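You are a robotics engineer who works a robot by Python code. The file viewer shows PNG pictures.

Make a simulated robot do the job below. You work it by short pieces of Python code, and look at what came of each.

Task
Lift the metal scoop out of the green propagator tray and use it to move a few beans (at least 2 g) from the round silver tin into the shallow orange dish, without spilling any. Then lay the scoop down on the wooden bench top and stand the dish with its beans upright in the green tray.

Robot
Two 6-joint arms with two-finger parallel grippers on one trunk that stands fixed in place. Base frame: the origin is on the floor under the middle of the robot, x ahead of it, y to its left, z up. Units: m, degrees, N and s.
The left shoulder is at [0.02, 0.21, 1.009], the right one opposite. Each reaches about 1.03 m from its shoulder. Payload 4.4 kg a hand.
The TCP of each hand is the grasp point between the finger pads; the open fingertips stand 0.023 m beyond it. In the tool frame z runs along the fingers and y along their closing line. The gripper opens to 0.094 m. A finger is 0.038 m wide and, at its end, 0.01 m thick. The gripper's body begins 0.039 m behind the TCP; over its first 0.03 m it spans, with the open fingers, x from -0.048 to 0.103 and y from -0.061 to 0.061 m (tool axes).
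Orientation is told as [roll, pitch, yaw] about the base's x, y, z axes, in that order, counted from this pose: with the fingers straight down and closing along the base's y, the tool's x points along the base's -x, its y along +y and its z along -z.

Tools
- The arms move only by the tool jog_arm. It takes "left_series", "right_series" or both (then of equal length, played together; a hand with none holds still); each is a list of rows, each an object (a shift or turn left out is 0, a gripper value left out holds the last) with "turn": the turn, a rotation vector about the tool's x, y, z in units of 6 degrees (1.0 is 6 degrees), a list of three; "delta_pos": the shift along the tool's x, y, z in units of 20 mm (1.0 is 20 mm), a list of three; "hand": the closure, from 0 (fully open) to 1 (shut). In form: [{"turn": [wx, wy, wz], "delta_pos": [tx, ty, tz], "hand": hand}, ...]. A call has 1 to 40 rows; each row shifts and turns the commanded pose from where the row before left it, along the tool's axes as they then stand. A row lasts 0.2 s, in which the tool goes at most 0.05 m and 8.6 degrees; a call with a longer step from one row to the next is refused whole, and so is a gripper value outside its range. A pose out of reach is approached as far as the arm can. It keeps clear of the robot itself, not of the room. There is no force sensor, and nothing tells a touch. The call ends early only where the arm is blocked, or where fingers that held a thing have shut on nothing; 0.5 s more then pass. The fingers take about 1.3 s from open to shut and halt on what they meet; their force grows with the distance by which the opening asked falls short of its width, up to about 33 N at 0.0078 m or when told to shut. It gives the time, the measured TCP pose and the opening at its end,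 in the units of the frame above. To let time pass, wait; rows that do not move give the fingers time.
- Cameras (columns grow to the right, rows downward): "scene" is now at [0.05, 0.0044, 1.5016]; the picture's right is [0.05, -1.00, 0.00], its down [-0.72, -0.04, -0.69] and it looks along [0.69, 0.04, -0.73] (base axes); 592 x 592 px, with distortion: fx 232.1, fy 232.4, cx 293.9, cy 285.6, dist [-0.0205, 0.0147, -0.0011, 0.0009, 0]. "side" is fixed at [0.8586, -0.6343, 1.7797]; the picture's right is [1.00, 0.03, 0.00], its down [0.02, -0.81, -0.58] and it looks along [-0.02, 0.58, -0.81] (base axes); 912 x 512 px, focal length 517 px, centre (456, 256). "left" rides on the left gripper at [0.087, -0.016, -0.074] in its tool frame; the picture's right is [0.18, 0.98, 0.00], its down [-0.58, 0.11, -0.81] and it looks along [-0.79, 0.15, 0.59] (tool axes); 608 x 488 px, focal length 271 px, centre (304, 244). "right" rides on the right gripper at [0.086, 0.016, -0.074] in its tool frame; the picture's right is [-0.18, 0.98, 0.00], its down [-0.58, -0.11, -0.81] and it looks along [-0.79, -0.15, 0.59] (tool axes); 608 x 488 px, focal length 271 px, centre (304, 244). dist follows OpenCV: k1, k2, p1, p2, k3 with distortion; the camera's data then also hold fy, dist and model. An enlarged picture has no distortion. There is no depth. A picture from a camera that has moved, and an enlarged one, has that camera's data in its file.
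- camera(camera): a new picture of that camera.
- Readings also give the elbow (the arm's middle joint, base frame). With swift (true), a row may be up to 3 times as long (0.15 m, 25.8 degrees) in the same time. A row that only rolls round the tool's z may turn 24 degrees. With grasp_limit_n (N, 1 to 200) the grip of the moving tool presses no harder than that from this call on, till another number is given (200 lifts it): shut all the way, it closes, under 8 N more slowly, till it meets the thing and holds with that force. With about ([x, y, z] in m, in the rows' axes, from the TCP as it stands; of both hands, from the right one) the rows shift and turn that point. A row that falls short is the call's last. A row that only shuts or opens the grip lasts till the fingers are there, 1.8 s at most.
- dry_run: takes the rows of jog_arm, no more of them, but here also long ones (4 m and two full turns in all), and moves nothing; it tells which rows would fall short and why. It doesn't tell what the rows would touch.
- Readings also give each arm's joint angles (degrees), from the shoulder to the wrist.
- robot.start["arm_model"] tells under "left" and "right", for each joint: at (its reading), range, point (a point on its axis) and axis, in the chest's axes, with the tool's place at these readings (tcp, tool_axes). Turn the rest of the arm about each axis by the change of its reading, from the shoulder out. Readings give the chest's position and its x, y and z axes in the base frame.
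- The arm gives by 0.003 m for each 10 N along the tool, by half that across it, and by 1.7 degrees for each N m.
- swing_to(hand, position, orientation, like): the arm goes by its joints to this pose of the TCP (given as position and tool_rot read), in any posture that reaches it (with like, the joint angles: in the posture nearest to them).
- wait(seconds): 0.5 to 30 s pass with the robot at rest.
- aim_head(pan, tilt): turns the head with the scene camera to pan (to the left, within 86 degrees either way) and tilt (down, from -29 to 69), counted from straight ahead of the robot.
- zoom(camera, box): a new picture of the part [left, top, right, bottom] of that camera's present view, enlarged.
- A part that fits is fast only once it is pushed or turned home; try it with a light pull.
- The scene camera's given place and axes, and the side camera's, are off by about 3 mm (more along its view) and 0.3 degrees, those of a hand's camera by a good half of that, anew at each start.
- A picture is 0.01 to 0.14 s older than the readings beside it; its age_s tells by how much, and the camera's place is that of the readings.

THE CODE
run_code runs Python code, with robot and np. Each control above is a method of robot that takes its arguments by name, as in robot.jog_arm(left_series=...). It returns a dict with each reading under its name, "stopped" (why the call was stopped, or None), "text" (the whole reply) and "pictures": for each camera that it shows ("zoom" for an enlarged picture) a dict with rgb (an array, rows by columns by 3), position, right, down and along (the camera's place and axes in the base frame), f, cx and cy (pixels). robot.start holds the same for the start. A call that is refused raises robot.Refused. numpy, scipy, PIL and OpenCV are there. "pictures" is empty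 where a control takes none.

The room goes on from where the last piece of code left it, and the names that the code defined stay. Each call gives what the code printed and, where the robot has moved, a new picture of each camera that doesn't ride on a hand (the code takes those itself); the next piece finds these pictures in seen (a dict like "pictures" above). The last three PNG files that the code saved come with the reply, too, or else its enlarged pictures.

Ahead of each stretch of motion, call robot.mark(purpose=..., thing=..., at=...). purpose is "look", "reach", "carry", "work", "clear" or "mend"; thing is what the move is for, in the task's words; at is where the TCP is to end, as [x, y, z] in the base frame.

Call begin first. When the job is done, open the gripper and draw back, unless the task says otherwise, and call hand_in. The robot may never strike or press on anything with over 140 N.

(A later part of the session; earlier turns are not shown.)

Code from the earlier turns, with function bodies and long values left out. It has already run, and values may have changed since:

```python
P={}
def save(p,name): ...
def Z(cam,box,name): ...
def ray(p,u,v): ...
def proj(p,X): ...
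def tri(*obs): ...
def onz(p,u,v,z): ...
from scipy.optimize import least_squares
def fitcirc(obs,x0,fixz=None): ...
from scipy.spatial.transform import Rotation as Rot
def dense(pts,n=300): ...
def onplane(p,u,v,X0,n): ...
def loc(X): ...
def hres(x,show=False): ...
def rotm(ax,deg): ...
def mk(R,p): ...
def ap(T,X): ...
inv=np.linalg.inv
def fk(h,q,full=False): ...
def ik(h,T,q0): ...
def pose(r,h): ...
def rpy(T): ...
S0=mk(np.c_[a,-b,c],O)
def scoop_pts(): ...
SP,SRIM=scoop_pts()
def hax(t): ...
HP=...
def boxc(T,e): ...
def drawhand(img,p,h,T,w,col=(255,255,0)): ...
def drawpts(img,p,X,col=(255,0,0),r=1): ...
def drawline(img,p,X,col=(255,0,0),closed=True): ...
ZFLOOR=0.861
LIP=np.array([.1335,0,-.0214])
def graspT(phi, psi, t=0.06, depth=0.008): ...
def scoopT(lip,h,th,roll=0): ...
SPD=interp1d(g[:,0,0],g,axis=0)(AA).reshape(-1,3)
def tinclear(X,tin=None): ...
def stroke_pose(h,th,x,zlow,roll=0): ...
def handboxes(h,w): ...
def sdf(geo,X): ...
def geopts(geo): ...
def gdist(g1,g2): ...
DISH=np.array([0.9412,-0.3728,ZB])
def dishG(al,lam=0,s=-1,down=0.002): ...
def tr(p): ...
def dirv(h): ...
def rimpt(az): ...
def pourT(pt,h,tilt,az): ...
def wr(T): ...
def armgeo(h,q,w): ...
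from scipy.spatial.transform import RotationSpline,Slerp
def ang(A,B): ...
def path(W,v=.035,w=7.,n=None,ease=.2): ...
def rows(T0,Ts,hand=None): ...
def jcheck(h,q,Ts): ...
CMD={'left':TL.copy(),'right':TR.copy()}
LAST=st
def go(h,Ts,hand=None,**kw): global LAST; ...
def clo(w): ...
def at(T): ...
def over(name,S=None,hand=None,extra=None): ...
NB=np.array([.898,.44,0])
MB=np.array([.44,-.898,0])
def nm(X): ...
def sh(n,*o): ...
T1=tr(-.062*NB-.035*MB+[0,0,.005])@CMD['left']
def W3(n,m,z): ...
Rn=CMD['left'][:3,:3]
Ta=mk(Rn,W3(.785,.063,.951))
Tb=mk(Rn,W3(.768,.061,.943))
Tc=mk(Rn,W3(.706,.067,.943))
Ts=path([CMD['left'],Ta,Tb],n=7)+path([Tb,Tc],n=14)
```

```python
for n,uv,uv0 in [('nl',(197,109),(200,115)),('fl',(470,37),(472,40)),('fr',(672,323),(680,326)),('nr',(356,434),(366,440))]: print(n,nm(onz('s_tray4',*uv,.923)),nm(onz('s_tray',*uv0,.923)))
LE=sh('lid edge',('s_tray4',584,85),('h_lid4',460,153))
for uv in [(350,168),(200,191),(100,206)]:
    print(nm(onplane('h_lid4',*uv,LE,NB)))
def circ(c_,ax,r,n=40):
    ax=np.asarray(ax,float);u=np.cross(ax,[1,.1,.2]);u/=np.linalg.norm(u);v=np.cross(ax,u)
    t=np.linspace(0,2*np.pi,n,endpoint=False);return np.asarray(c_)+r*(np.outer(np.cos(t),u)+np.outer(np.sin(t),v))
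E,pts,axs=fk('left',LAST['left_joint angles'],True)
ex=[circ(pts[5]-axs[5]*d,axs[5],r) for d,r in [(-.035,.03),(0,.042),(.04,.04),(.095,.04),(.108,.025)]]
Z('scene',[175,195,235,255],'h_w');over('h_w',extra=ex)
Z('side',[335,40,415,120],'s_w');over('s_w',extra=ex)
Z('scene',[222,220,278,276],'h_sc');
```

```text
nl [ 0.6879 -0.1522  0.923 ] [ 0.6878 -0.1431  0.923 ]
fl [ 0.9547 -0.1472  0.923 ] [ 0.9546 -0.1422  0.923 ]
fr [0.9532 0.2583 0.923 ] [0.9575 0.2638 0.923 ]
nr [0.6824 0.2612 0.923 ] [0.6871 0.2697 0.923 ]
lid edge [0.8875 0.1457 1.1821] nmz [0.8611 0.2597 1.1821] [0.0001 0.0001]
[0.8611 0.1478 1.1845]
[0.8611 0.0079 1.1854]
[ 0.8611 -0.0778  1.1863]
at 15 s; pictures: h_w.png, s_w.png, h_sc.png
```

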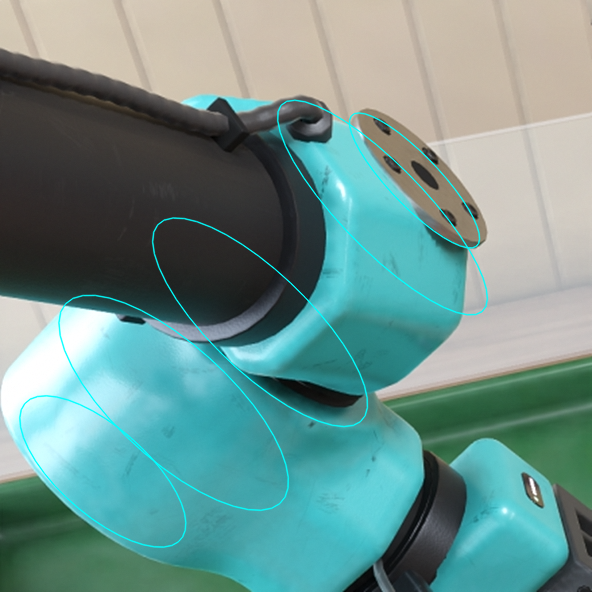

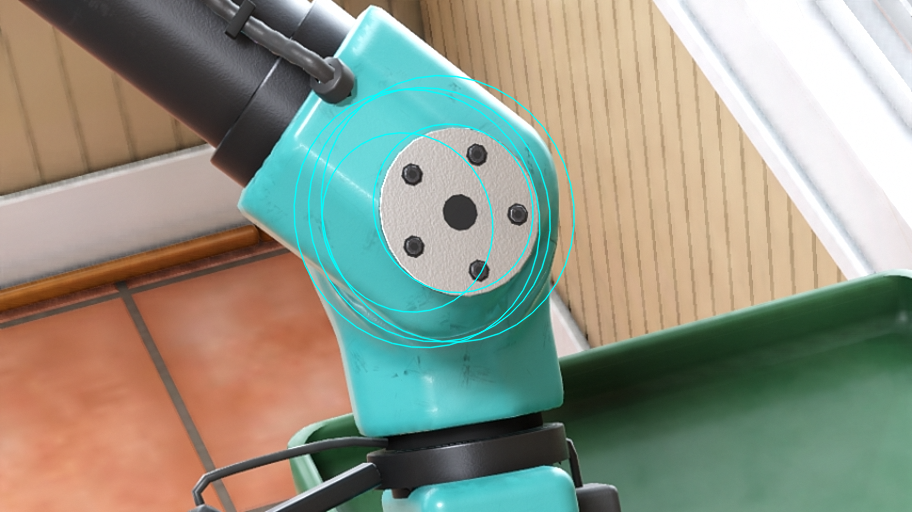

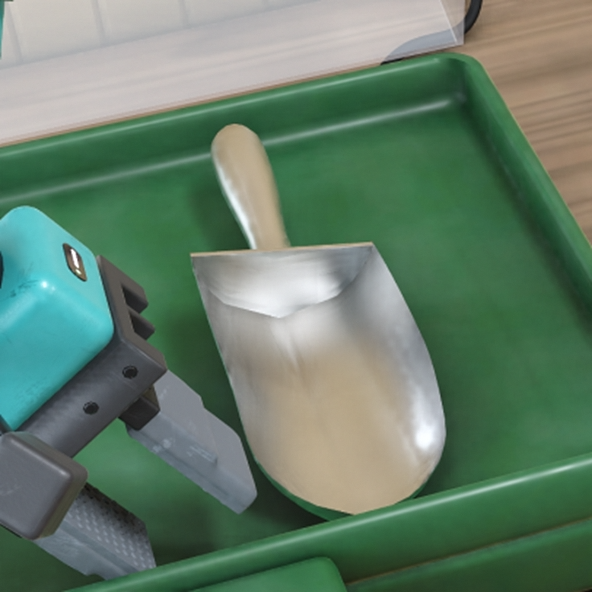

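```python
def rimcurve(k,n=400):
    # k: tip a, tip c, a/c at b=.016, a/c at b=.026, a/c at b=.0335
    H_=np.array([[0,.0355,0],[.02,.0368,.0005],[.045,.0375,.0008],[.07,.0376,.0004],[.085,.0375,-.002],[.1,.0368,-.0085],[k[6],.0335,k[7]],[k[4],.026,k[5]],[k[2],.016,k[3]]])
    F=np.r_[H_,[[k[0],0,k[1]]],H_[::-1]*[1,-1,1]]
    return dense(F,n)
K0=np.array([.1335,-.0214,.129,-.0208,.122,-.019,.113,-.0147])
def curved(uv,C):
    A=C[:-1];D=C[1:]-A;out=[]
    for p in np.asarray(uv,float):
        t=np.clip(((p-A)*D).sum(1)/(D*D).sum(1),0,1);E=p-A-t[:,None]*D;i=np.argmin((E*E).sum(1))
        out.append(np.linalg.norm(E[i])*np.sign(D[i,0]*E[i,1]-D[i,1]*E[i,0]))
    return np.array(out)
KP={'cL':[0,-.0355,0],'cR':[0,.0355,0],'he':hax(.078),'v':[.002,0,-.0318]}
HR=lambda t: np.interp(t,[0,.02,.04,.06,.08],[.0086,.0074,.0093,.011,.0105])
def sres(S,obs,k):
    out=[];C=ap(S,rimcurve(k))
    for nme,o in obs.items():
        p=P[nme];sc=((S[:3,3]-p['position'])@p['along'])/p['f']*1000
        for key,v in o.items():
            if key=='rim': out+=list(curved(v,proj(p,C))*sc)
            elif key=='hs':
                p0=ap(S,hax(0));e=ap(S,hax(.08))-p0;e/=np.linalg.norm(e)
                for uv in v:
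                    o_,d=ray(p,*uv);n=np.cross(e,d);n/=np.linalg.norm(n);t=np.linalg.lstsq(np.c_[e,-d],o_-p0,rcond=None)[0][0]
                    out.append(1000*(abs((o_-p0)@n)-HR(t)))
            else: out+=list((proj(p,ap(S,KP[key]))-v)*sc)
    return np.array(out)
def dT(x): return mk(Rot.from_rotvec(x[3:6]).as_matrix(),x[:3])
obs={'s_sc':{'cL':(483,135),'cR':(550,279),'he':(703,157),'rim':[(420,149),(350,168),(290,187),(250,206),(215,232),(197,258),(188,290),(187,320),(193,345),(207,363),(230,375),(260,380),(290,373),(330,354),(400,329),(480,302)],'hs':[(540,196),(600,171),(660,143),(680,195),(620,213),(560,230)]},
'h_sc':{'cL':(191,254),'cR':(372,243),'he':(236,148),'v':(278,318),'rim':[(400,285),(425,340),(441,395),(445,430),(440,458),(428,482),(408,499),(380,510),(355,514),(325,509),(295,497),(270,478),(252,455),(240,420),(220,350)],'hs':[(215,175),(232,212),(245,238),(272,178),(281,215)]}}
s=least_squares(lambda x:np.r_[sres(S0@dT(x),obs,K0+x[6:]),x[6:]*150],np.zeros(14),x_scale=.01)
S1=S0@dT(s.x);K1=K0+s.x[6:];print(s.x,K1,np.abs(s.fun).max(),s.fun.std())
def hpr(S): return Rot.from_matrix(S[:3,:3]).as_euler('ZYX',degrees=True).round(1)
print(S1[:3,3],hpr(S1),hpr(S0),ap(S1,hax(.064)))
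def housing(h,q):
    E,pts,axs=fk(h,q,True);ax=axs[5]*(-1 if h=='left' else 1);f=axs[4];u=np.cross(ax,f)
    boxes=[(mk(np.c_[ax,f,u],pts[5]+ax*.072+f*.012),np.array([.035,.048,.038])-.008),(mk(np.c_[ax,E[:3,2],np.cross(ax,E[:3,2])],pts[5]+E[:3,2]*.01),np.array([.04,.05,.04])-.008)]
    return boxes,[(pts[5]+ax*.0706+f*.05,pts[5]+ax*.0706+f*.37,.036-.008)]
def lidpts():
    prof=np.array([[.958,.926],[.861,1.182],[.987,1.228],[1.078,.977]]);X=[]
    for i,j in [(1,2),(2,3),(3,0)]:
        for t in np.linspace(0,1,25):
            n,z=prof[i]*(1-t)+prof[j]*t;X+=[W3(n,m,z) for m in np.linspace(-.152,.26,85)]
    for m in (-.152,.26):
        for t in np.linspace(0,1,50):
            for u in np.linspace(0,1,15):
                n,z=(prof[0]*(1-t)+prof[1]*t)*(1-u)+(prof[3]*(1-t)+prof[2]*t)*u;X.append(W3(n,m,z))
    return np.array(X)
LID=lidpts()
def lidclear(h,q,w=.03): return min(sdf(housing(h,q),LID).min()-.008,sdf((armgeo(h,q,w)[0],[]),LID).min())
qn=LAST['left_joint angles']
for phi in (45,50,55,60):
    for psi in (0,3,6,9):
        Gx=graspT(phi,psi,t=.064,depth=.012);q,e=ik('left',S1@Gx,qn)
        print(phi,psi,q.round(0),'e %.4f lid %.4f'%(e,lidclear('left',q)),'tip %.4f'%ap(S1@Gx,[[x,y,.023] for x in(-.019,.019) for y in(-.026,.026)])[:,2].min(),'rail %.4f'%ap(S1@Gx,[[x,.061,-.039] for x in(-.022,.022)])[:,2].min())
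```

```text
[-0.0071 -0.0061 -0.0002 -0.007   0.0114 -0.0288 -0.0017 -0.0033 -0.0011 -0.0025  0.0001 -0.0004  0.0001  0.0008] [ 0.1318 -0.0247  0.1279 -0.0233  0.1221 -0.0194  0.1131 -0.0139] 1.048761300958754 0.3911597146259315
[0.8113 0.2302 0.9368] [-156.2    0.4  -10.2] [-154.4    0.    -9.8] [0.869  0.2581 0.9306]
45 0 [ 3. 65.  0. 35. 14. 67. 14.] e 0.0001 lid 0.0049 tip 0.9067 rail 0.9376
45 3 [ 3. 68.  0. 29. 14. 74. 15.] e 0.0000 lid 0.0045 tip 0.9061 rail 0.9369
45 6 [ 3. 72.  0. 18. 15. 83. 16.] e 0.0000 lid 0.0070 tip 0.9053 rail 0.9358
45 9 [ 4. 79.  0.  2. 15. 94. 18.] e 0.0093 lid 0.0128 tip 0.9046 rail 0.9346
50 0 [ 4. 64.  0. 36. 19. 66. 11.] e 0.0000 lid 0.0071 tip 0.9054 rail 0.9307
50 3 [ 4. 67.  0. 30. 20. 73. 12.] e 0.0000 lid 0.0074 tip 0.9049 rail 0.9300
50 6 [ 5. 71.  0. 21. 20. 80. 13.] e 0.0001 lid 0.0097 tip 0.9042 rail 0.9290
50 9 [ 5. 83.  0.  2. 20. 97. 18.] e 0.0040 lid 0.0162 tip 0.9035 rail 0.9279
55 0 [ 5. 64.  0. 37. 25. 66.  7.] e 0.0000 lid 0.0112 tip 0.9044 rail 0.9237
55 3 [ 6. 66.  0. 31. 25. 72.  8.] e 0.0000 lid 0.0117 tip 0.9039 rail 0.9232
55 6 [ 6. 70.  0. 23. 25. 78. 10.] e 0.0000 lid 0.0144 tip 0.9033 rail 0.9222
55 9 [ 6. 79.  0.  2. 25. 92. 15.] e 0.0010 lid 0.0254 tip 0.9026 rail 0.9212
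60 0 [ 7. 64.  0. 37. 31. 65.  4.] e 0.0000 lid 0.0168 tip 0.9036 rail 0.9169
60 3 [ 7. 66.  0. 32. 31. 71.  5.] e 0.0000 lid 0.0184 tip 0.9032 rail 0.9164
60 6 [ 7. 69.  0. 25. 30. 77.  7.] e 0.0000 lid 0.0218 tip 0.9026 rail 0.9155
60 9 [ 7. 75.  0. 13. 30. 86. 10.] e 0.0001 lid 0.0209 tip 0.9020 rail 0.9145
at 15 s; pictures: none, as the robot has not moved
```

```python
print('seam',nm(onplane('s_tray4',520,398,W3(0,.263,0),MB)),'top',nm(onplane('s_tray4',520,378,W3(0,.263,0),MB)),'bottom',nm(onplane('s_tray4',520,428,W3(0,.263,0),MB)))
for phi,psi in [(52,6),(55,6)]:
  Gx=graspT(phi,psi,t=.064,depth=.012);print('phi',phi)
  for h in (255,262,270):
    q=np.array([-22,60,0,55,-50,30,100.]);o=''
    for th,x,zl in [(68,-.005,.1),(76,-.02,.02),(50,.047,.003),(35,.051,.027),(22,.05,.056),(18,.047,.1)]:
        q1,e=ik('left',stroke_pose(h,th,x,ZFLOOR+zl)@Gx,q)
        if e<1e-3: q=q1;o+=' | %3.0f %4.0f %3.0f %3.0f'%tuple(q[3:])
        else: o+=' | ---%.3f----'%e
    print('  stroke',h,o)
  qe=np.array([-30,80,0,40,-70,50,150.])
  for az in (-32,-37,-42):
    for hp in (270,275,280,285):
      q=qe;o=''
      for tilt,z in [(22,.945),(40,.925),(60,.91),(80,.897)]:
          S=pourT([DISH[0]-.012,DISH[1]+.012,z],hp,tilt,az)
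          q1,e=ik('left',S@Gx,q)
          if e<1e-3: q=q1;o+=' | %3.0f %4.0f %3.0f'%(q[3],q[4],q[6])
          else: o+=' | ---%.3f----'%e
      print('   ',az,hp,o)
```

```text
seam [0.8177 0.263  0.9015] top [0.8174 0.263  0.9252] bottom [0.8181 0.263  0.8644]
phi 52
  stroke 255  |  61 -102  52 122 |  66 -113  57 129 |  70 -105  43 145 |  72 -101  31 151 |  72  -96  21 155 |  71  -82  20 144
  stroke 262  |  58  -98  60 122 |  62 -108  64 127 |  68 -100  49 145 |  73  -99  38 155 |  76  -99  28 163 |  75  -91  26 158
  stroke 270  |  52  -94  68 120 |  56 -102  71 124 |  65  -95  57 146 |  73  -96  46 158 |  78  -98  36 170 |  78  -94  33 167
    -32 270  |  30  -83 151 |  34 -103 156 |  31 -119 153 | ---0.003----
    -32 275  |  37  -87 160 |  33 -101 156 | ---0.003---- | ---0.014----
    -32 280  |  39  -88 165 |  27  -97 154 | ---0.014---- | ---0.029----
    -32 285  |  39  -88 168 | ---0.004---- | ---0.022---- | ---0.044----
    -37 270  |  35  -89 159 |  40 -111 167 |  41 -129 166 |  39 -143 160
    -37 275  |  40  -92 166 |  40 -109 166 |  37 -124 162 |  29 -137 153
    -37 280  |  42  -92 170 |  38 -105 165 |  28 -118 155 | ---0.010----
    -37 285  |  42  -91 172 |  33 -102 163 | ---0.008---- | ---0.023----
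    -42 270  |  37  -94 164 | ---0.017---- | ---0.020---- |  45 -151 171
    -42 275  |  42  -96 171 | ---0.014---- | ---0.001---- |  41 -146 166
    -42 280  | ---0.011---- | ---0.008---- |  40 -126 168 |  33 -141 160
    -42 285  | ---0.022---- |  41 -108 172 |  32 -121 162 | ---0.006----
phi 55
  stroke 255  |  64 -106  49 125 |  68 -117  55 131 |  72 -111  41 149 |  73 -109  30 158 |  74 -108  20 165 |  73  -96  17 157
  stroke 262  |  61 -102  57 124 |  65 -111  61 129 |  71 -106  48 149 |  75 -106  37 161 |  77 -108  27 171 |  77 -102  24 168
  stroke 270  |  57  -97  65 123 |  59 -105  69 127 |  68 -100  55 149 |  75 -102  45 163 | ---0.021---- | ---0.013----
    -32 270  |  38  -93 162 |  39 -110 163 |  36 -125 158 |  29 -138 150
    -32 275  |  42  -95 168 |  38 -108 163 |  29 -119 152 | ---0.008----
    -32 280  |  44  -95 171 |  36 -104 161 | ---0.006---- | ---0.021----
    -32 285  | ---0.005---- |  29 -100 158 | ---0.017---- | ---0.036----
    -37 270  |  40  -98 168 |  43 -118 172 |  44 -134 169 |  41 -148 163
    -37 275  | ---0.002---- |  44 -115 171 |  41 -128 165 |  34 -142 157
    -37 280  | ---0.017---- |  42 -111 170 |  35 -123 160 | ---0.003----
    -37 285  | ---0.026---- |  39 -107 168 | ---0.003---- | ---0.018----
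    -42 270  | ---0.005---- | ---0.042---- | ---0.036---- | ---0.005----
    -42 275  | ---0.027---- | ---0.036---- | ---0.016---- |  43 -150 168
    -42 280  | ---0.039---- | ---0.028---- |  43 -131 171 |  36 -145 162
    -42 285  | ---0.046---- | ---0.018---- |  37 -126 166 |  22 -139 153
at 15 s; pictures: none, as the robot has not moved
```

```python
def traypts():
    X=[]
    for z in (.924,.914):
        for t in np.linspace(0,1,130):
            X+=[W3(.684,-.155+.42*t,z),W3(.954,-.155+.42*t,z),W3(.684+.27*t,-.152,z),W3(.684+.27*t,.26,z)]
    X+=[W3(n,m,.92) for n in np.linspace(.63,.68,10) for m in np.linspace(-.015,.13,25)]
    return np.array(X)
TRAY=traypts()
from scipy.spatial import cKDTree
def check(h,q,Ts,w=.03,Gs=None,Sfix=None,every=1):
    for i,T in enumerate(Ts):
        q,e=ik(h,T,q)
        if i%every and i<len(Ts)-1: continue
        g=(armgeo(h,q,w)[0],[]);X,_=geopts(g);Y,rr=geopts(housing(h,q))
        o='%2d %s q%s e%.3f lid %.3f tray %.3f low %.3f'%(i,nm(T[:3,3]).round(3),q[3:].round(0),e,lidclear(h,q,w),min(sdf(g,TRAY).min(),sdf(housing(h,q),TRAY).min()-.008),min(X[:,2].min(),(Y[:,2]-rr-.008).min()))
        if Sfix is not None: o+=' scoop %.3f'%sdf(g,ap(Sfix,np.r_[SP,HP])).min()
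        if Gs is not None:
            Xs=ap(T@inv(Gs),SPD);o+=' | s-tray %.3f s-low %.3f s-tin %.3f'%(cKDTree(TRAY).query(Xs)[0].min(),Xs[:,2].min(),np.abs(tinclear(Xs)).min())+' '+str(hpr(T@inv(Gs)))
        print(o)
    return q
G=graspT(53,6,t=.064,depth=.0125)
UP=tr([0,0,.0008])
TG=UP@S1@G
TP1=S1@graspT(68,3,t=.062,depth=.0125+.030)
TP0=tr(-.075*NB)@S1@graspT(72,3,t=.062,depth=.0125+.075)
Tq=mk(Slerp([0,1],Rot.from_matrix([CMD['left'][:3,:3],TP0[:3,:3]]))(.3).as_matrix(),W3(.738,.073,.956))
Ts=path([CMD['left'],Tq,TP0,tr(-.012*NB)@S1@graspT(72,3,t=.062,depth=.0125+.055),TP1],v=.02,w=5)
q=check('left',LAST['left_joint angles'],Ts,Sfix=S1)
print('in');q=check('left',q,path([TP1,TG],n=7),w=.029,Sfix=S1)
```

```text
0 [0.709 0.068 0.945] q[89. 22. 46.  3.] e0.000 lid 0.096 tray 0.004 low 0.907 scoop 0.010
 1 [0.719 0.07  0.949] q[87. 25. 47.  1.] e0.000 lid 0.083 tray 0.014 low 0.912 scoop 0.009
 2 [0.735 0.073 0.955] q[83. 29. 50. -3.] e0.000 lid 0.062 tray 0.030 low 0.917 scoop 0.011
 3 [0.753 0.074 0.96 ] q[79. 34. 53. -7.] e0.000 lid 0.043 tray 0.049 low 0.922 scoop 0.014
 4 [0.77  0.073 0.964] q[ 75.  39.  56. -11.] e0.000 lid 0.031 tray 0.066 low 0.926 scoop 0.021
 5 [0.788 0.072 0.968] q[ 71.  44.  59. -14.] e0.000 lid 0.024 tray 0.082 low 0.931 scoop 0.027
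 6 [0.808 0.072 0.971] q[ 66.  47.  63. -15.] e0.000 lid 0.020 tray 0.086 low 0.934 scoop 0.028
 7 [0.827 0.074 0.972] q[ 61.  47.  65. -14.] e0.000 lid 0.014 tray 0.087 low 0.935 scoop 0.027
 8 [0.846 0.078 0.97 ] q[ 55.  46.  67. -12.] e0.000 lid 0.010 tray 0.072 low 0.934 scoop 0.025
 9 [0.864 0.083 0.967] q[49. 45. 69. -9.] e0.000 lid 0.009 tray 0.058 low 0.931 scoop 0.024
10 [0.882 0.089 0.963] q[42. 44. 72. -6.] e0.000 lid 0.016 tray 0.042 low 0.927 scoop 0.034
11 [0.893 0.101 0.958] q[37. 42. 73. -3.] e0.000 lid 0.021 tray 0.031 low 0.921 scoop 0.024
12 [0.895 0.111 0.954] q[35. 40. 73. -2.] e0.000 lid 0.021 tray 0.029 low 0.917 scoop 0.015
13 [0.895 0.115 0.953] q[34. 39. 72. -1.] e0.000 lid 0.020 tray 0.028 low 0.916 scoop 0.012
in
 0 [0.895 0.116 0.952] q[34. 38. 73. -0.] e0.000 lid 0.019 tray 0.028 low 0.915 scoop 0.010
 1 [0.895 0.121 0.95 ] q[32. 35. 73.  2.] e0.000 lid 0.016 tray 0.029 low 0.913 scoop 0.006
 2 [0.895 0.126 0.948] q[31. 33. 74.  4.] e0.000 lid 0.013 tray 0.029 low 0.911 scoop 0.002
 3 [0.895 0.131 0.946] q[29. 30. 75.  6.] e0.000 lid 0.012 tray 0.030 low 0.908 scoop 0.002
 4 [0.895 0.136 0.943] q[27. 27. 77.  8.] e0.000 lid 0.011 tray 0.030 low 0.906 scoop 0.002
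 5 [0.895 0.14  0.941] q[24. 24. 78. 10.] e0.000 lid 0.011 tray 0.030 low 0.904 scoop 0.003
 6 [0.896 0.142 0.941] q[23. 23. 79. 11.] e0.000 lid 0.011 tray 0.030 low 0.903 scoop 0.003
at 15 s; pictures: none, as the robot has not moved
```

```python
TP0=mk(TP0[:3,:3],W3(.81,.068,.955));TP05=mk(TP0[:3,:3],W3(.878,.083,.953))
Tq[:3,3]=W3(.74,.068,.950)
TP1=S1@graspT(68,3,t=.063,depth=.0125+.030)
Ts=path([CMD['left'],Tq,TP0,TP05,TP1],v=.016,w=4)
q=check('left',LAST['left_joint angles'],Ts,Sfix=S1)
Q=jcheck('left',LAST['left_joint angles'],Ts)
assert min(lidclear('left',q) for q in Q)>.017
robot.mark(purpose='reach',thing='metal scoop',at=at(TG))
go('left',Ts,hand=clo(.029))
P['l3']=robot.camera(camera='left')['pictures']['left'];over('l3',S1)
Z('side',[382,110,502,215],'s1');over('s1',S1,'left')
Z('scene',[165,170,280,285],'h1');over('h1',S1,'left')
```

```text
0 [0.708 0.067 0.944] q[90. 22. 46.  3.] e0.000 lid 0.098 tray 0.003 low 0.907 scoop 0.009
 1 [0.715 0.067 0.945] q[88. 24. 46.  2.] e0.000 lid 0.089 tray 0.010 low 0.908 scoop 0.009
 2 [0.726 0.068 0.948] q[86. 27. 48. -1.] e0.000 lid 0.075 tray 0.021 low 0.910 scoop 0.008
 3 [0.741 0.068 0.95 ] q[83. 31. 50. -4.] e0.000 lid 0.059 tray 0.036 low 0.912 scoop 0.009
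 4 [0.754 0.068 0.951] q[80. 35. 53. -8.] e0.000 lid 0.047 tray 0.049 low 0.914 scoop 0.013
 5 [0.765 0.067 0.953] q[ 77.  39.  55. -12.] e0.000 lid 0.043 tray 0.060 low 0.915 scoop 0.016
 6 [0.776 0.067 0.954] q[ 74.  43.  57. -15.] e0.000 lid 0.040 tray 0.069 low 0.916 scoop 0.018
 7 [0.789 0.067 0.954] q[ 71.  46.  60. -17.] e0.000 lid 0.038 tray 0.067 low 0.917 scoop 0.021
 8 [0.804 0.067 0.955] q[ 67.  49.  62. -18.] e0.000 lid 0.036 tray 0.069 low 0.918 scoop 0.022
 9 [0.82  0.069 0.955] q[ 63.  48.  64. -16.] e0.000 lid 0.030 tray 0.076 low 0.918 scoop 0.022
10 [0.835 0.072 0.954] q[ 59.  47.  66. -14.] e0.000 lid 0.026 tray 0.071 low 0.918 scoop 0.021
11 [0.851 0.074 0.954] q[ 54.  46.  67. -12.] e0.000 lid 0.023 tray 0.058 low 0.917 scoop 0.020
12 [0.866 0.078 0.953] q[ 49.  46.  69. -10.] e0.000 lid 0.023 tray 0.046 low 0.916 scoop 0.022
13 [0.88  0.084 0.953] q[43. 45. 71. -8.] e0.000 lid 0.026 tray 0.037 low 0.916 scoop 0.031
14 [0.889 0.096 0.953] q[39. 43. 72. -5.] e0.000 lid 0.025 tray 0.031 low 0.916 scoop 0.025
15 [0.894 0.106 0.953] q[36. 41. 72. -3.] e0.000 lid 0.023 tray 0.028 low 0.916 scoop 0.016
16 [0.896 0.112 0.953] q[34. 40. 73. -1.] e0.000 lid 0.021 tray 0.028 low 0.916 scoop 0.013
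17 [0.896 0.115 0.953] q[34. 39. 73. -1.] e0.000 lid 0.021 tray 0.028 low 0.916 scoop 0.012
left n 18 err 0.0001 min [  4.  38.   0.  34.  21.  45. -18.] max [13. 64.  0. 90. 49. 73.  4.] step [1. 3. 0. 6. 4. 3. 4.]
left t 19.2 stopped None pos [0.8549, 0.2909, 0.9529] rot [-57.9, 1.1, 21.1] w 0.0295 q [10.2, 64.1, 0.0, 33.9, 39.4, 72.8, -1.0]
   off [-0.0005 -0.0005 -0.0003] [-0.04 -0.17 -0.2 ]
at 19 s; pictures: scene, side, l3.png, s1.png, h1.png
```

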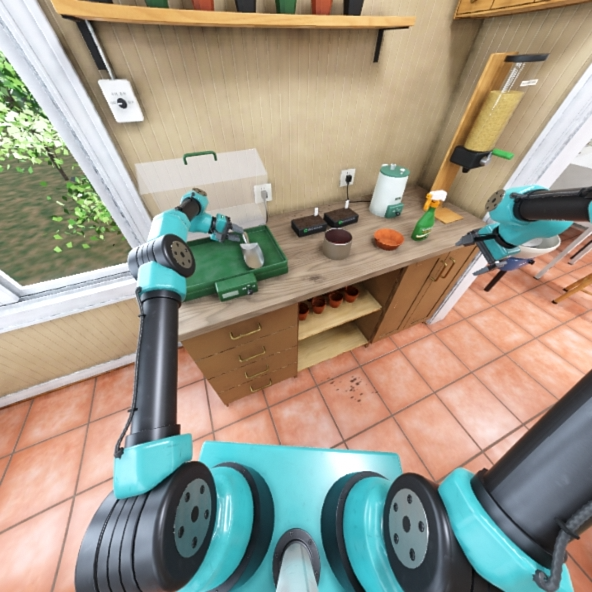

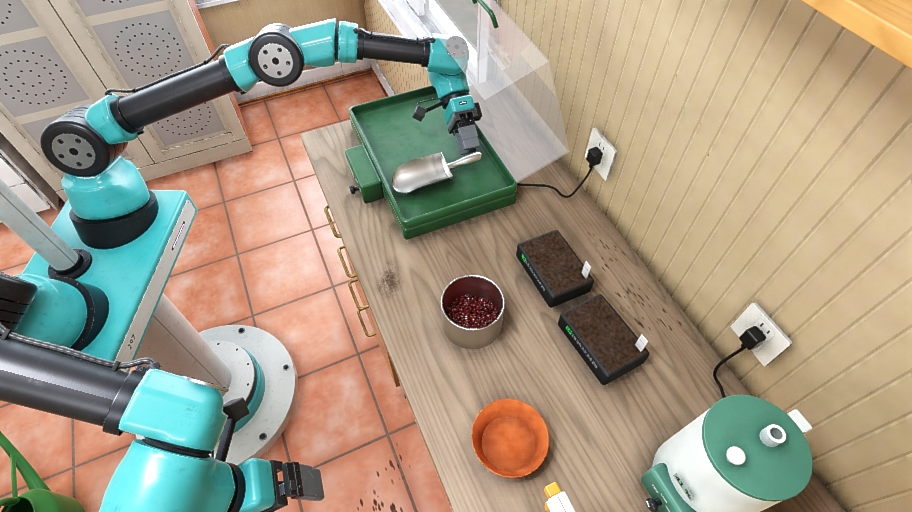

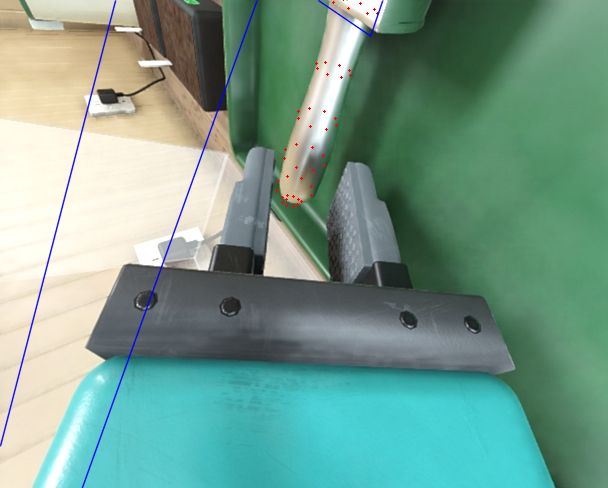

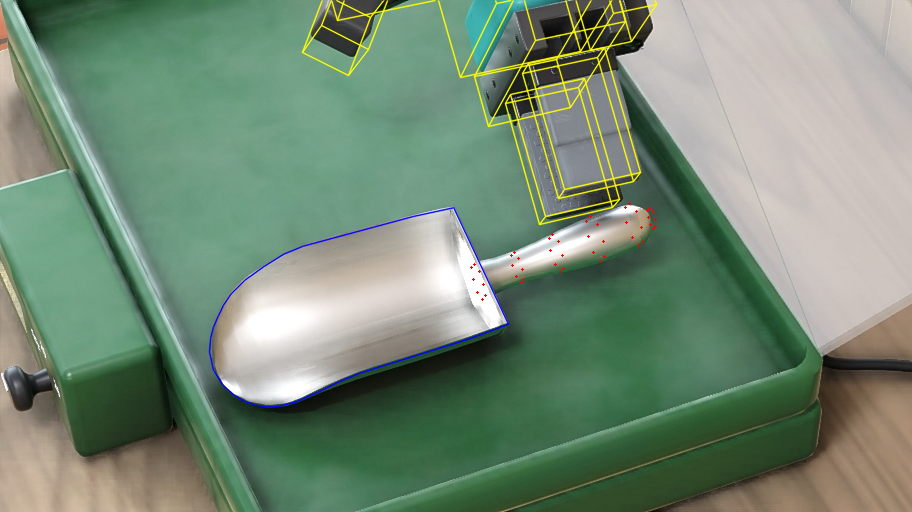

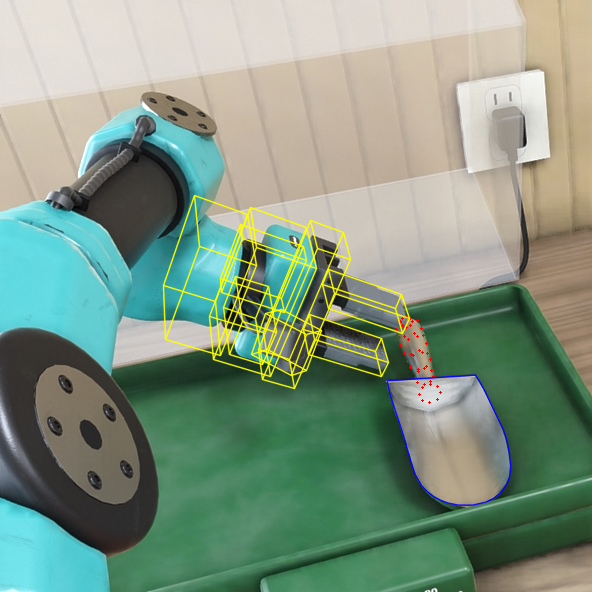

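```python
TG=tr([0,0,.0005])@S1@G
Ts=path([CMD['left'],TG],n=7)
robot.mark(purpose='reach',thing='metal scoop',at=at(TG))
go('left',Ts+[TG,TG],hand=[None]*8+[1.0])
P['l4']=robot.camera(camera='left')['pictures']['left'];over('l4',S1)
Z('side',[382,110,502,215],'s1');over('s1',S1)
Z('scene',[165,170,280,285],'h1');over('h1',S1)
```

```text
left t 21.4 stopped None pos [0.8668, 0.2662, 0.94] rot [-42.8, 4.1, 19.9] w 0.0212 q [5.3, 69.7, 0.0, 23.5, 22.9, 78.5, 11.2]
   off [ 0.0001 -0.0002 -0.0003] [0.09 0.09 0.14]
at 21 s; pictures: scene, side, l4.png, s1.png, h1.png
```

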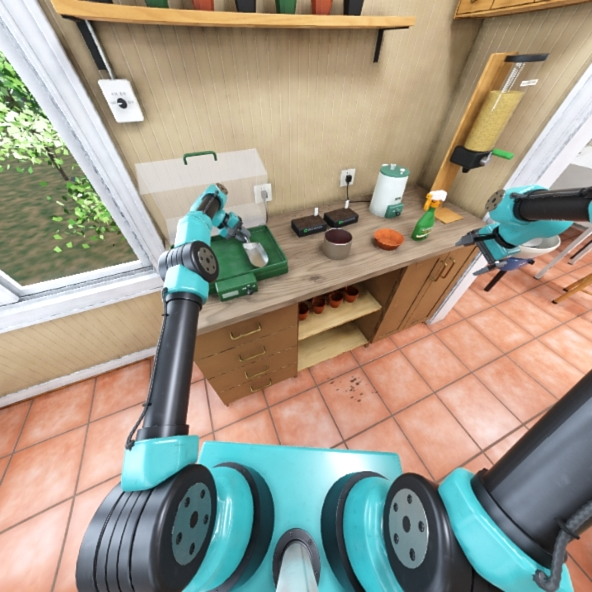

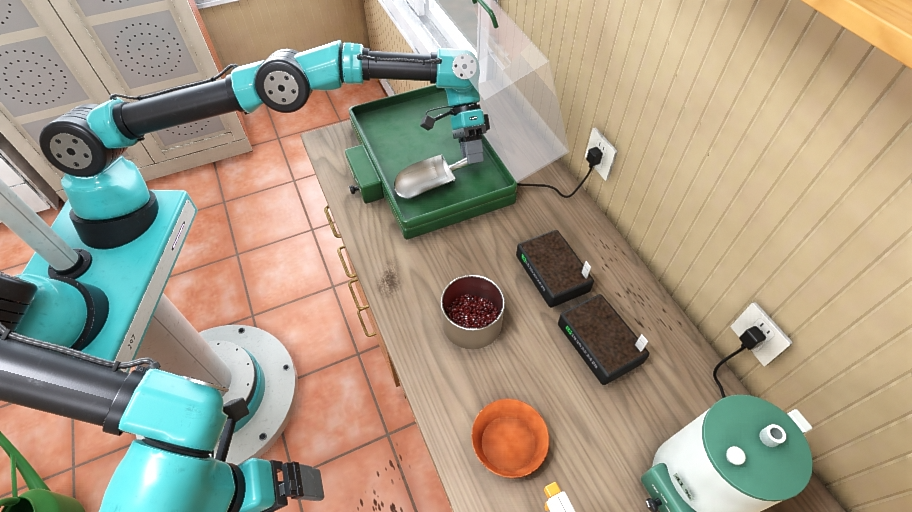

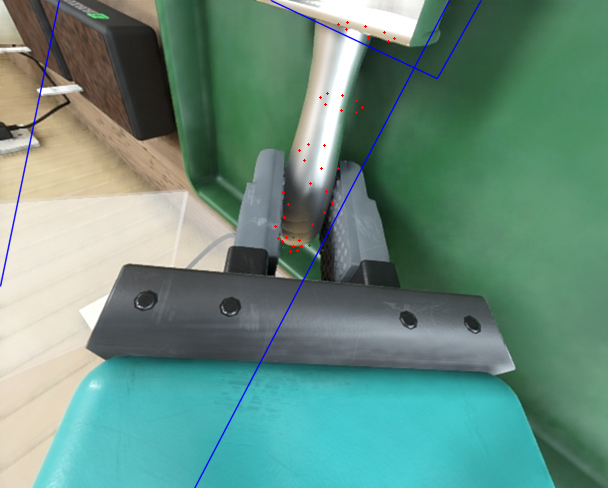

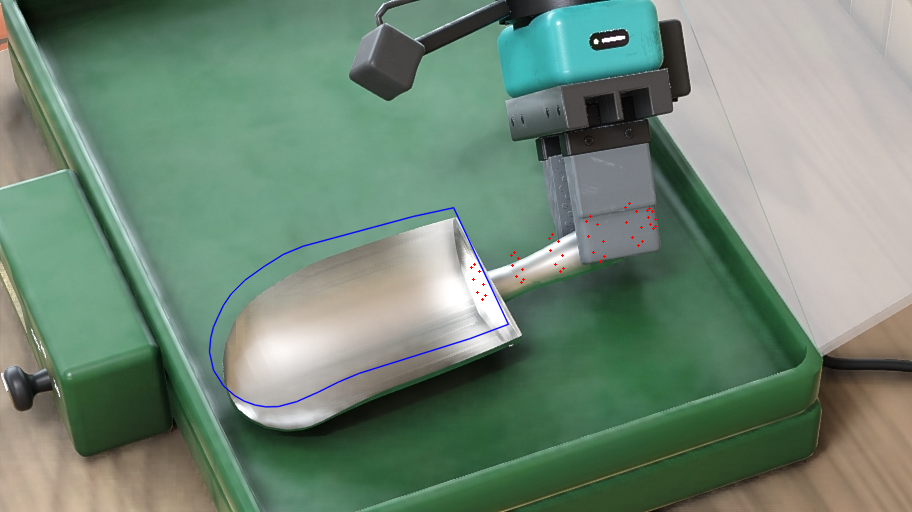

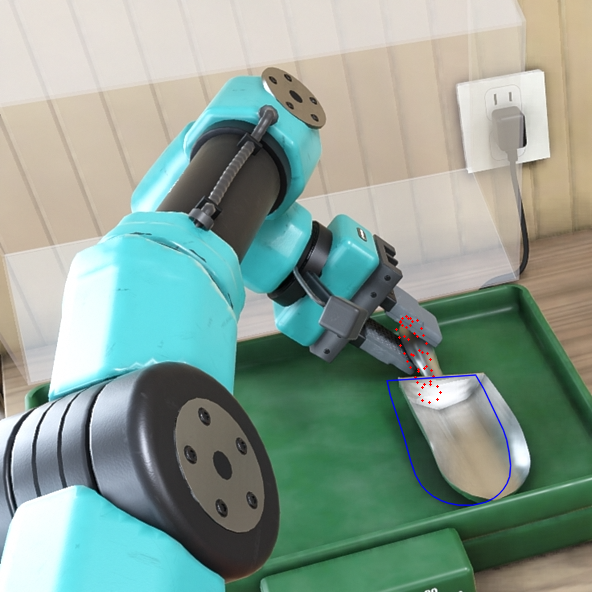

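```python
Z('side',[382,135,492,215],'s_sc');Z('scene',[226,220,282,276],'h_sc');P['l4']=robot.camera(camera='left')['pictures']['left'];Z('left',[230,0,470,270],'l4z');
```

```text
at 21 s; pictures: s_sc.png, h_sc.png, l4z.png
```

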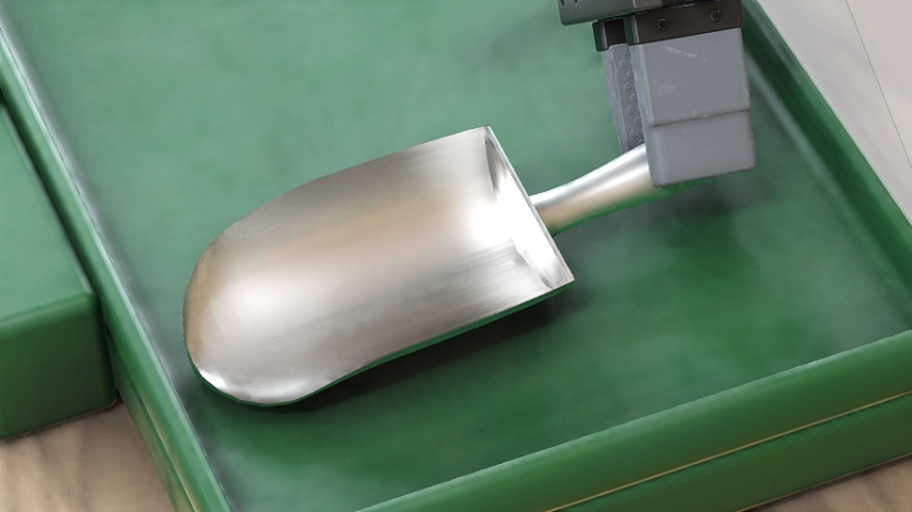

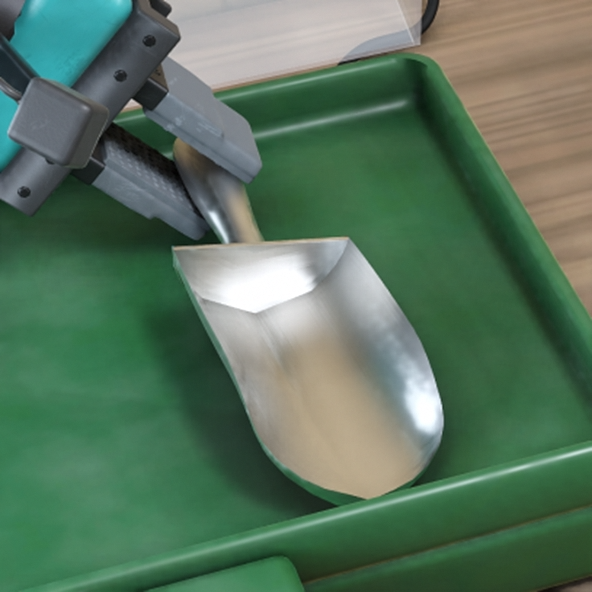

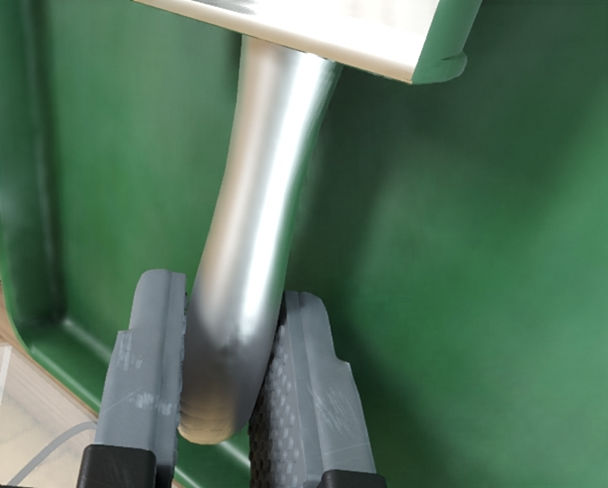

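```python
def fitS(S,obs,k=None):
    k=K1 if k is None else k
    s=least_squares(lambda x:sres(S@dT(x),obs,k),np.zeros(6),x_scale=.01,loss='soft_l1')
    print('fit d',(s.x[:3]*1000).round(1),np.degrees(s.x[3:]).round(1),'res max %.2f sd %.2f'%(np.abs(s.fun).max(),s.fun.std()));return S@dT(s.x)
obs={'s_sc':{'cL':(489,125),'cR':(575,281),'rim':[(420,144),(350,167),(290,190),(240,218),(205,252),(188,290),(183,325),(190,358),(210,384),(240,401),(270,404),(300,398),(345,376),(420,343),(500,313)],'hs':[(550,190),(590,172),(630,151),(580,225),(620,210),(670,195)]},
'h_sc':{'cL':(172,247),'cR':(349,237),'v':(255,313),'rim':[(385,283),(415,335),(436,385),(443,420),(438,448),(422,472),(400,488),(370,498),(335,493),(300,477),(270,452),(250,415),(220,345)],'hs':[(205,215),(250,205)]},
'l4z':{'cL':(412,84),'hs':[(240,70),(228,160),(205,245),(330,95),(305,180),(288,270)]}}
S2=fitS(S1,obs);print(S2[:3,3],hpr(S2))
TLm=pose(LAST,'left');G=inv(S2)@CMD['left']
def gdesc(G):
    z=-G[:3,2];print('phi %.1f psi %.1f'%(np.degrees(np.arctan2(-z[1],z[2])),np.degrees(np.arcsin(-z[0]))),'handle in tool',ap(inv(G),[hax(.045),hax(.064),hax(.08)]).round(4).tolist(),'lip in tool',ap(inv(G),LIP))
gdesc(G);gdesc(graspT(53,6,t=.064,depth=.0125))
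```

```text
fit d [-0.9  8.6  0.9] [-3.2 -1.9  4.6] res max 2.44 sd 0.60
[0.8156 0.2227 0.9362] [-151.2   -0.6  -13.5]
phi 55.7 psi 8.6 handle in tool [[0.0181, -0.0001, 0.0199], [-0.0006, -0.0006, 0.0158], [-0.0164, -0.0011, 0.0123]] lip in tool [ 0.1936 -0.0038  0.0545]
phi 53.0 psi 6.0 handle in tool [[0.0188, 0.0018, 0.0159], [-0.0, 0.0, 0.0125], [-0.0158, -0.0015, 0.0097]] lip in tool [0.1954 0.011  0.0427]
at 21 s; pictures: none, as the robot has not moved
```

```python
def about(p,ax,deg): return tr(p)@mk(rotm(ax,deg),[0,0,0])@tr(-np.asarray(p))
def Sh(p,h,th,roll):
    R=rotm([0,0,1],h)@rotm([0,1,0],th)@rotm([1,0,0],roll);return mk(R,np.asarray(p)-R@hax(.064))
hp0=ap(S2,hax(.064));print(nm(hp0))
La=Sh(hp0+[0,0,.012]-.002*NB,208.8,-2,-1)
Lb=Sh(hp0+[0,0,.029]-.018*NB+.005*MB,210,-6,13)
Lc=Sh(hp0+[0,0,.031]-.11*NB+.03*MB,216,-6,13)
Ts=path([CMD['left'],La@G,Lb@G],v=.008,w=4)
q=check('left',LAST['left_joint angles'],Ts,w=.021,Gs=G)
print();q=check('left',q,path([Lb@G,Lc@G],v=.02),w=.021,Gs=G)
Q=jcheck('left',LAST['left_joint angles'],Ts)
assert min(lidclear('left',q) for q in Q)>.009
robot.mark(purpose='carry',thing='metal scoop',at=at(Lb@G))
go('left',Ts)
S=CMD['left']@inv(G)
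Z('side',[372,115,492,205],'s_sc');Z('scene',[220,212,282,274],'h_sc');Z('left',[230,0,470,270],'l4z');over('s_sc',S);over('h_sc',S)
```

```text
[0.8941 0.1533 0.9291]
 0 [0.896 0.142 0.941] q[23. 24. 79. 11.] e0.000 lid 0.012 tray 0.029 low 0.906 | s-tray 0.013 s-low 0.902 s-tin 0.251 [-151.3   -0.6  -12.3]
 1 [0.895 0.141 0.943] q[24. 27. 78.  9.] e0.000 lid 0.013 tray 0.029 low 0.908 | s-tray 0.013 s-low 0.906 s-tin 0.251 [-151.3   -0.8   -9.2]
 2 [0.895 0.141 0.946] q[26. 31. 77.  7.] e0.000 lid 0.016 tray 0.028 low 0.911 | s-tray 0.012 s-low 0.910 s-tin 0.248 [-151.2   -1.2   -5.5]
 3 [0.894 0.14  0.949] q[27. 35. 77.  5.] e0.000 lid 0.020 tray 0.027 low 0.915 | s-tray 0.013 s-low 0.914 s-tin 0.248 [-151.2   -1.8   -1.8]
 4 [0.892 0.14  0.952] q[28. 39. 77.  3.] e0.000 lid 0.025 tray 0.027 low 0.918 | s-tray 0.016 s-low 0.919 s-tin 0.248 [-151.1   -2.6    1.9]
 5 [0.889 0.14  0.955] q[30. 44. 76.  1.] e0.000 lid 0.029 tray 0.029 low 0.918 | s-tray 0.019 s-low 0.925 s-tin 0.247 [-150.8   -3.5    5.5]
 6 [0.884 0.142 0.959] q[33. 48. 75. -1.] e0.000 lid 0.033 tray 0.033 low 0.918 | s-tray 0.023 s-low 0.930 s-tin 0.245 [-150.5   -4.6    9.1]
 7 [0.879 0.143 0.962] q[36. 51. 74. -3.] e0.000 lid 0.036 tray 0.035 low 0.917 | s-tray 0.027 s-low 0.935 s-tin 0.244 [-150.1   -5.6   12. ]
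 8 [0.877 0.143 0.963] q[37. 52. 74. -4.] e0.000 lid 0.037 tray 0.036 low 0.917 | s-tray 0.029 s-low 0.937 s-tin 0.244 [-150.   -6.   13.]

 0 [0.871 0.145 0.963] q[40. 53. 72. -5.] e0.000 lid 0.038 tray 0.040 low 0.917 | s-tray 0.027 s-low 0.937 s-tin 0.241 [-149.6   -6.    13. ]
 1 [0.855 0.149 0.963] q[47. 54. 69. -8.] e0.000 lid 0.036 tray 0.053 low 0.918 | s-tray 0.024 s-low 0.937 s-tin 0.235 [-148.6   -6.    13. ]
 2 [0.839 0.154 0.964] q[ 53.  56.  65. -10.] e0.000 lid 0.037 tray 0.069 low 0.918 | s-tray 0.023 s-low 0.938 s-tin 0.230 [-147.5   -6.    13. ]
 3 [0.822 0.158 0.964] q[ 58.  58.  62. -13.] e0.000 lid 0.041 tray 0.084 low 0.918 | s-tray 0.021 s-low 0.938 s-tin 0.225 [-146.5   -6.    13. ]
 4 [0.806 0.162 0.965] q[ 63.  59.  59. -15.] e0.000 lid 0.048 tray 0.076 low 0.919 | s-tray 0.020 s-low 0.938 s-tin 0.220 [-145.4   -6.    13. ]
 5 [0.79  0.167 0.965] q[ 67.  61.  57. -17.] e0.000 lid 0.056 tray 0.072 low 0.919 | s-tray 0.019 s-low 0.939 s-tin 0.217 [-144.4   -6.    13. ]
 6 [0.784 0.168 0.965] q[ 69.  62.  56. -18.] e0.000 lid 0.059 tray 0.068 low 0.919 | s-tray 0.018 s-low 0.939 s-tin 0.215 [-144.   -6.   13.]
left n 9 err 0.0001 min [ 5. 64.  0. 23. 23. 74. -4.] max [11. 70.  0. 37. 52. 79. 11.] step [1. 1. 0. 3. 4. 1. 2.]
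left t 23.6 stopped None pos [0.8499, 0.258, 0.9635] rot [-70.0, 4.8, 20.7] w 0.0211 q [10.5, 63.6, 0.0, 37.6, 52.7, 73.3, -4.3]
   off [-0.0011  0.0006  0.0005] [ 0.03 -0.25  0.34]
at 24 s; pictures: scene, side, l4z.png, s_sc.png, h_sc.png
```

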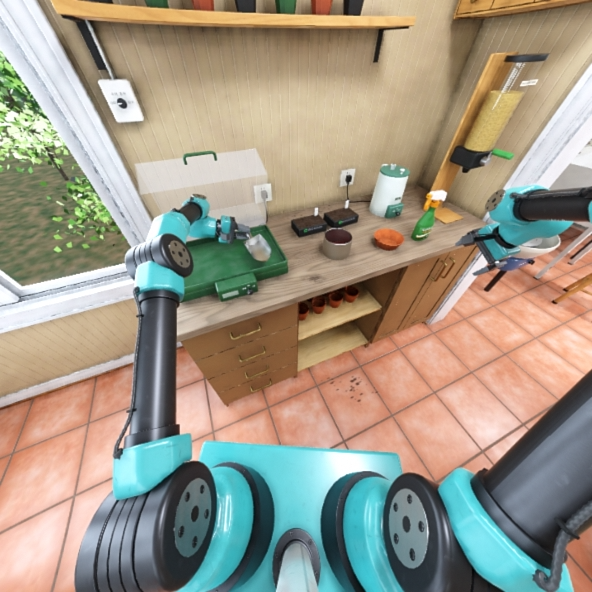

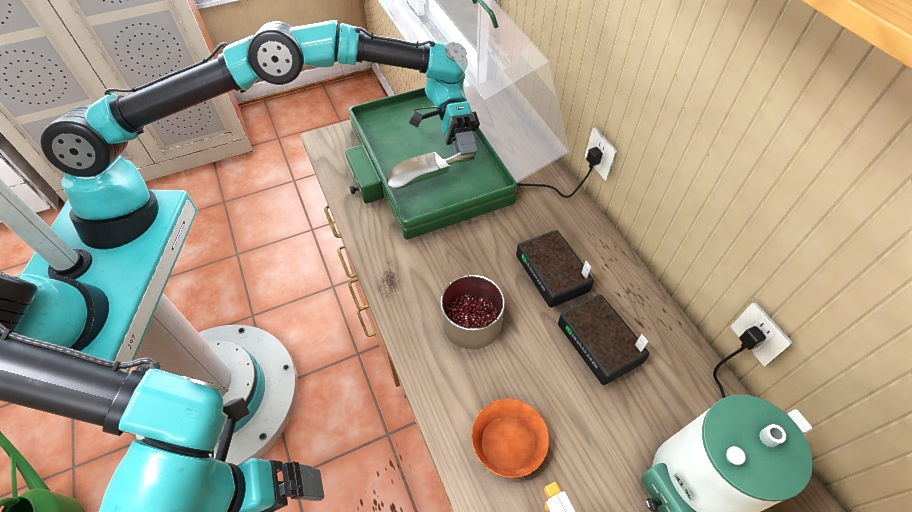

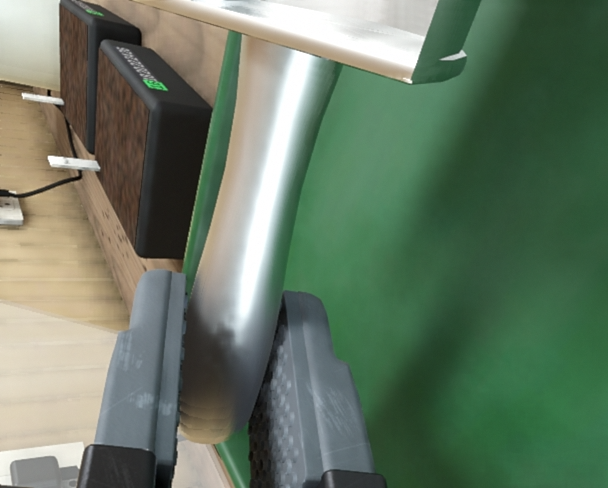

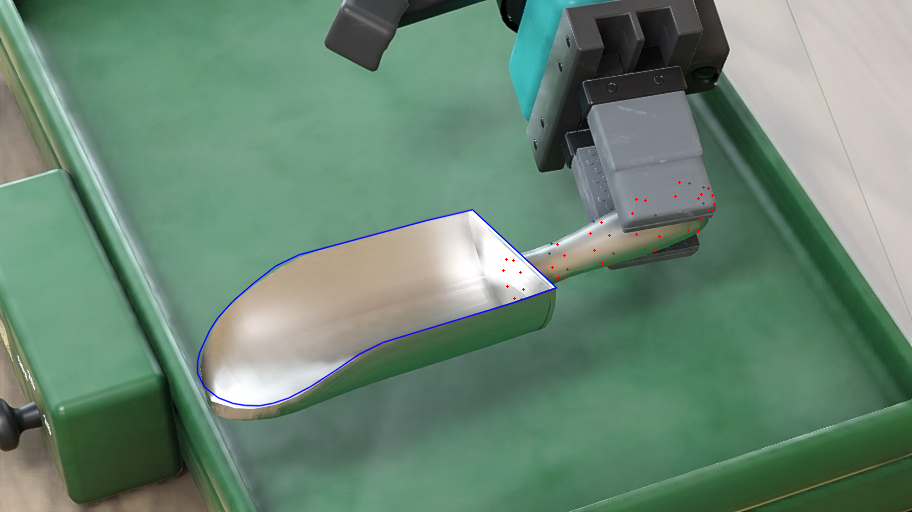

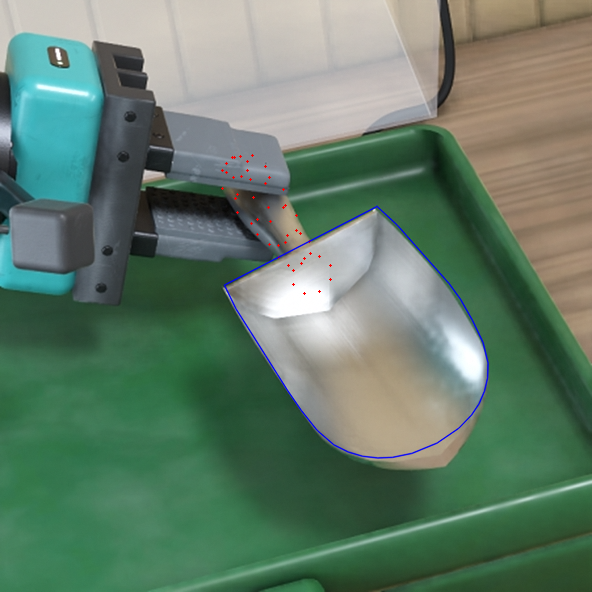

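```python
Sm=pose(LAST,'left')@inv(G)
def mid(n,u,v,S): return ap(inv(S),onplane(n,u,v,S[:3,3],S[:3,1]))
print('keel',mid('h_sc',445,467,S),mid('h_sc',445,467,Sm),mid('s_sc',214,413,S))
print(ap(inv(S),tri(('h_sc',445,467),('s_sc',216,414))[0]))
Z('side',[390,162,424,194],'s_tip');Z('scene',[246,240,276,268],'h_tip');
```

```text
keel [ 0.1268 -0.     -0.0385] [ 0.1259  0.     -0.0386] [ 0.1306 -0.     -0.0342]
[ 0.1299 -0.0006 -0.0356]
at 24 s; pictures: s_tip.png, h_tip.png
```

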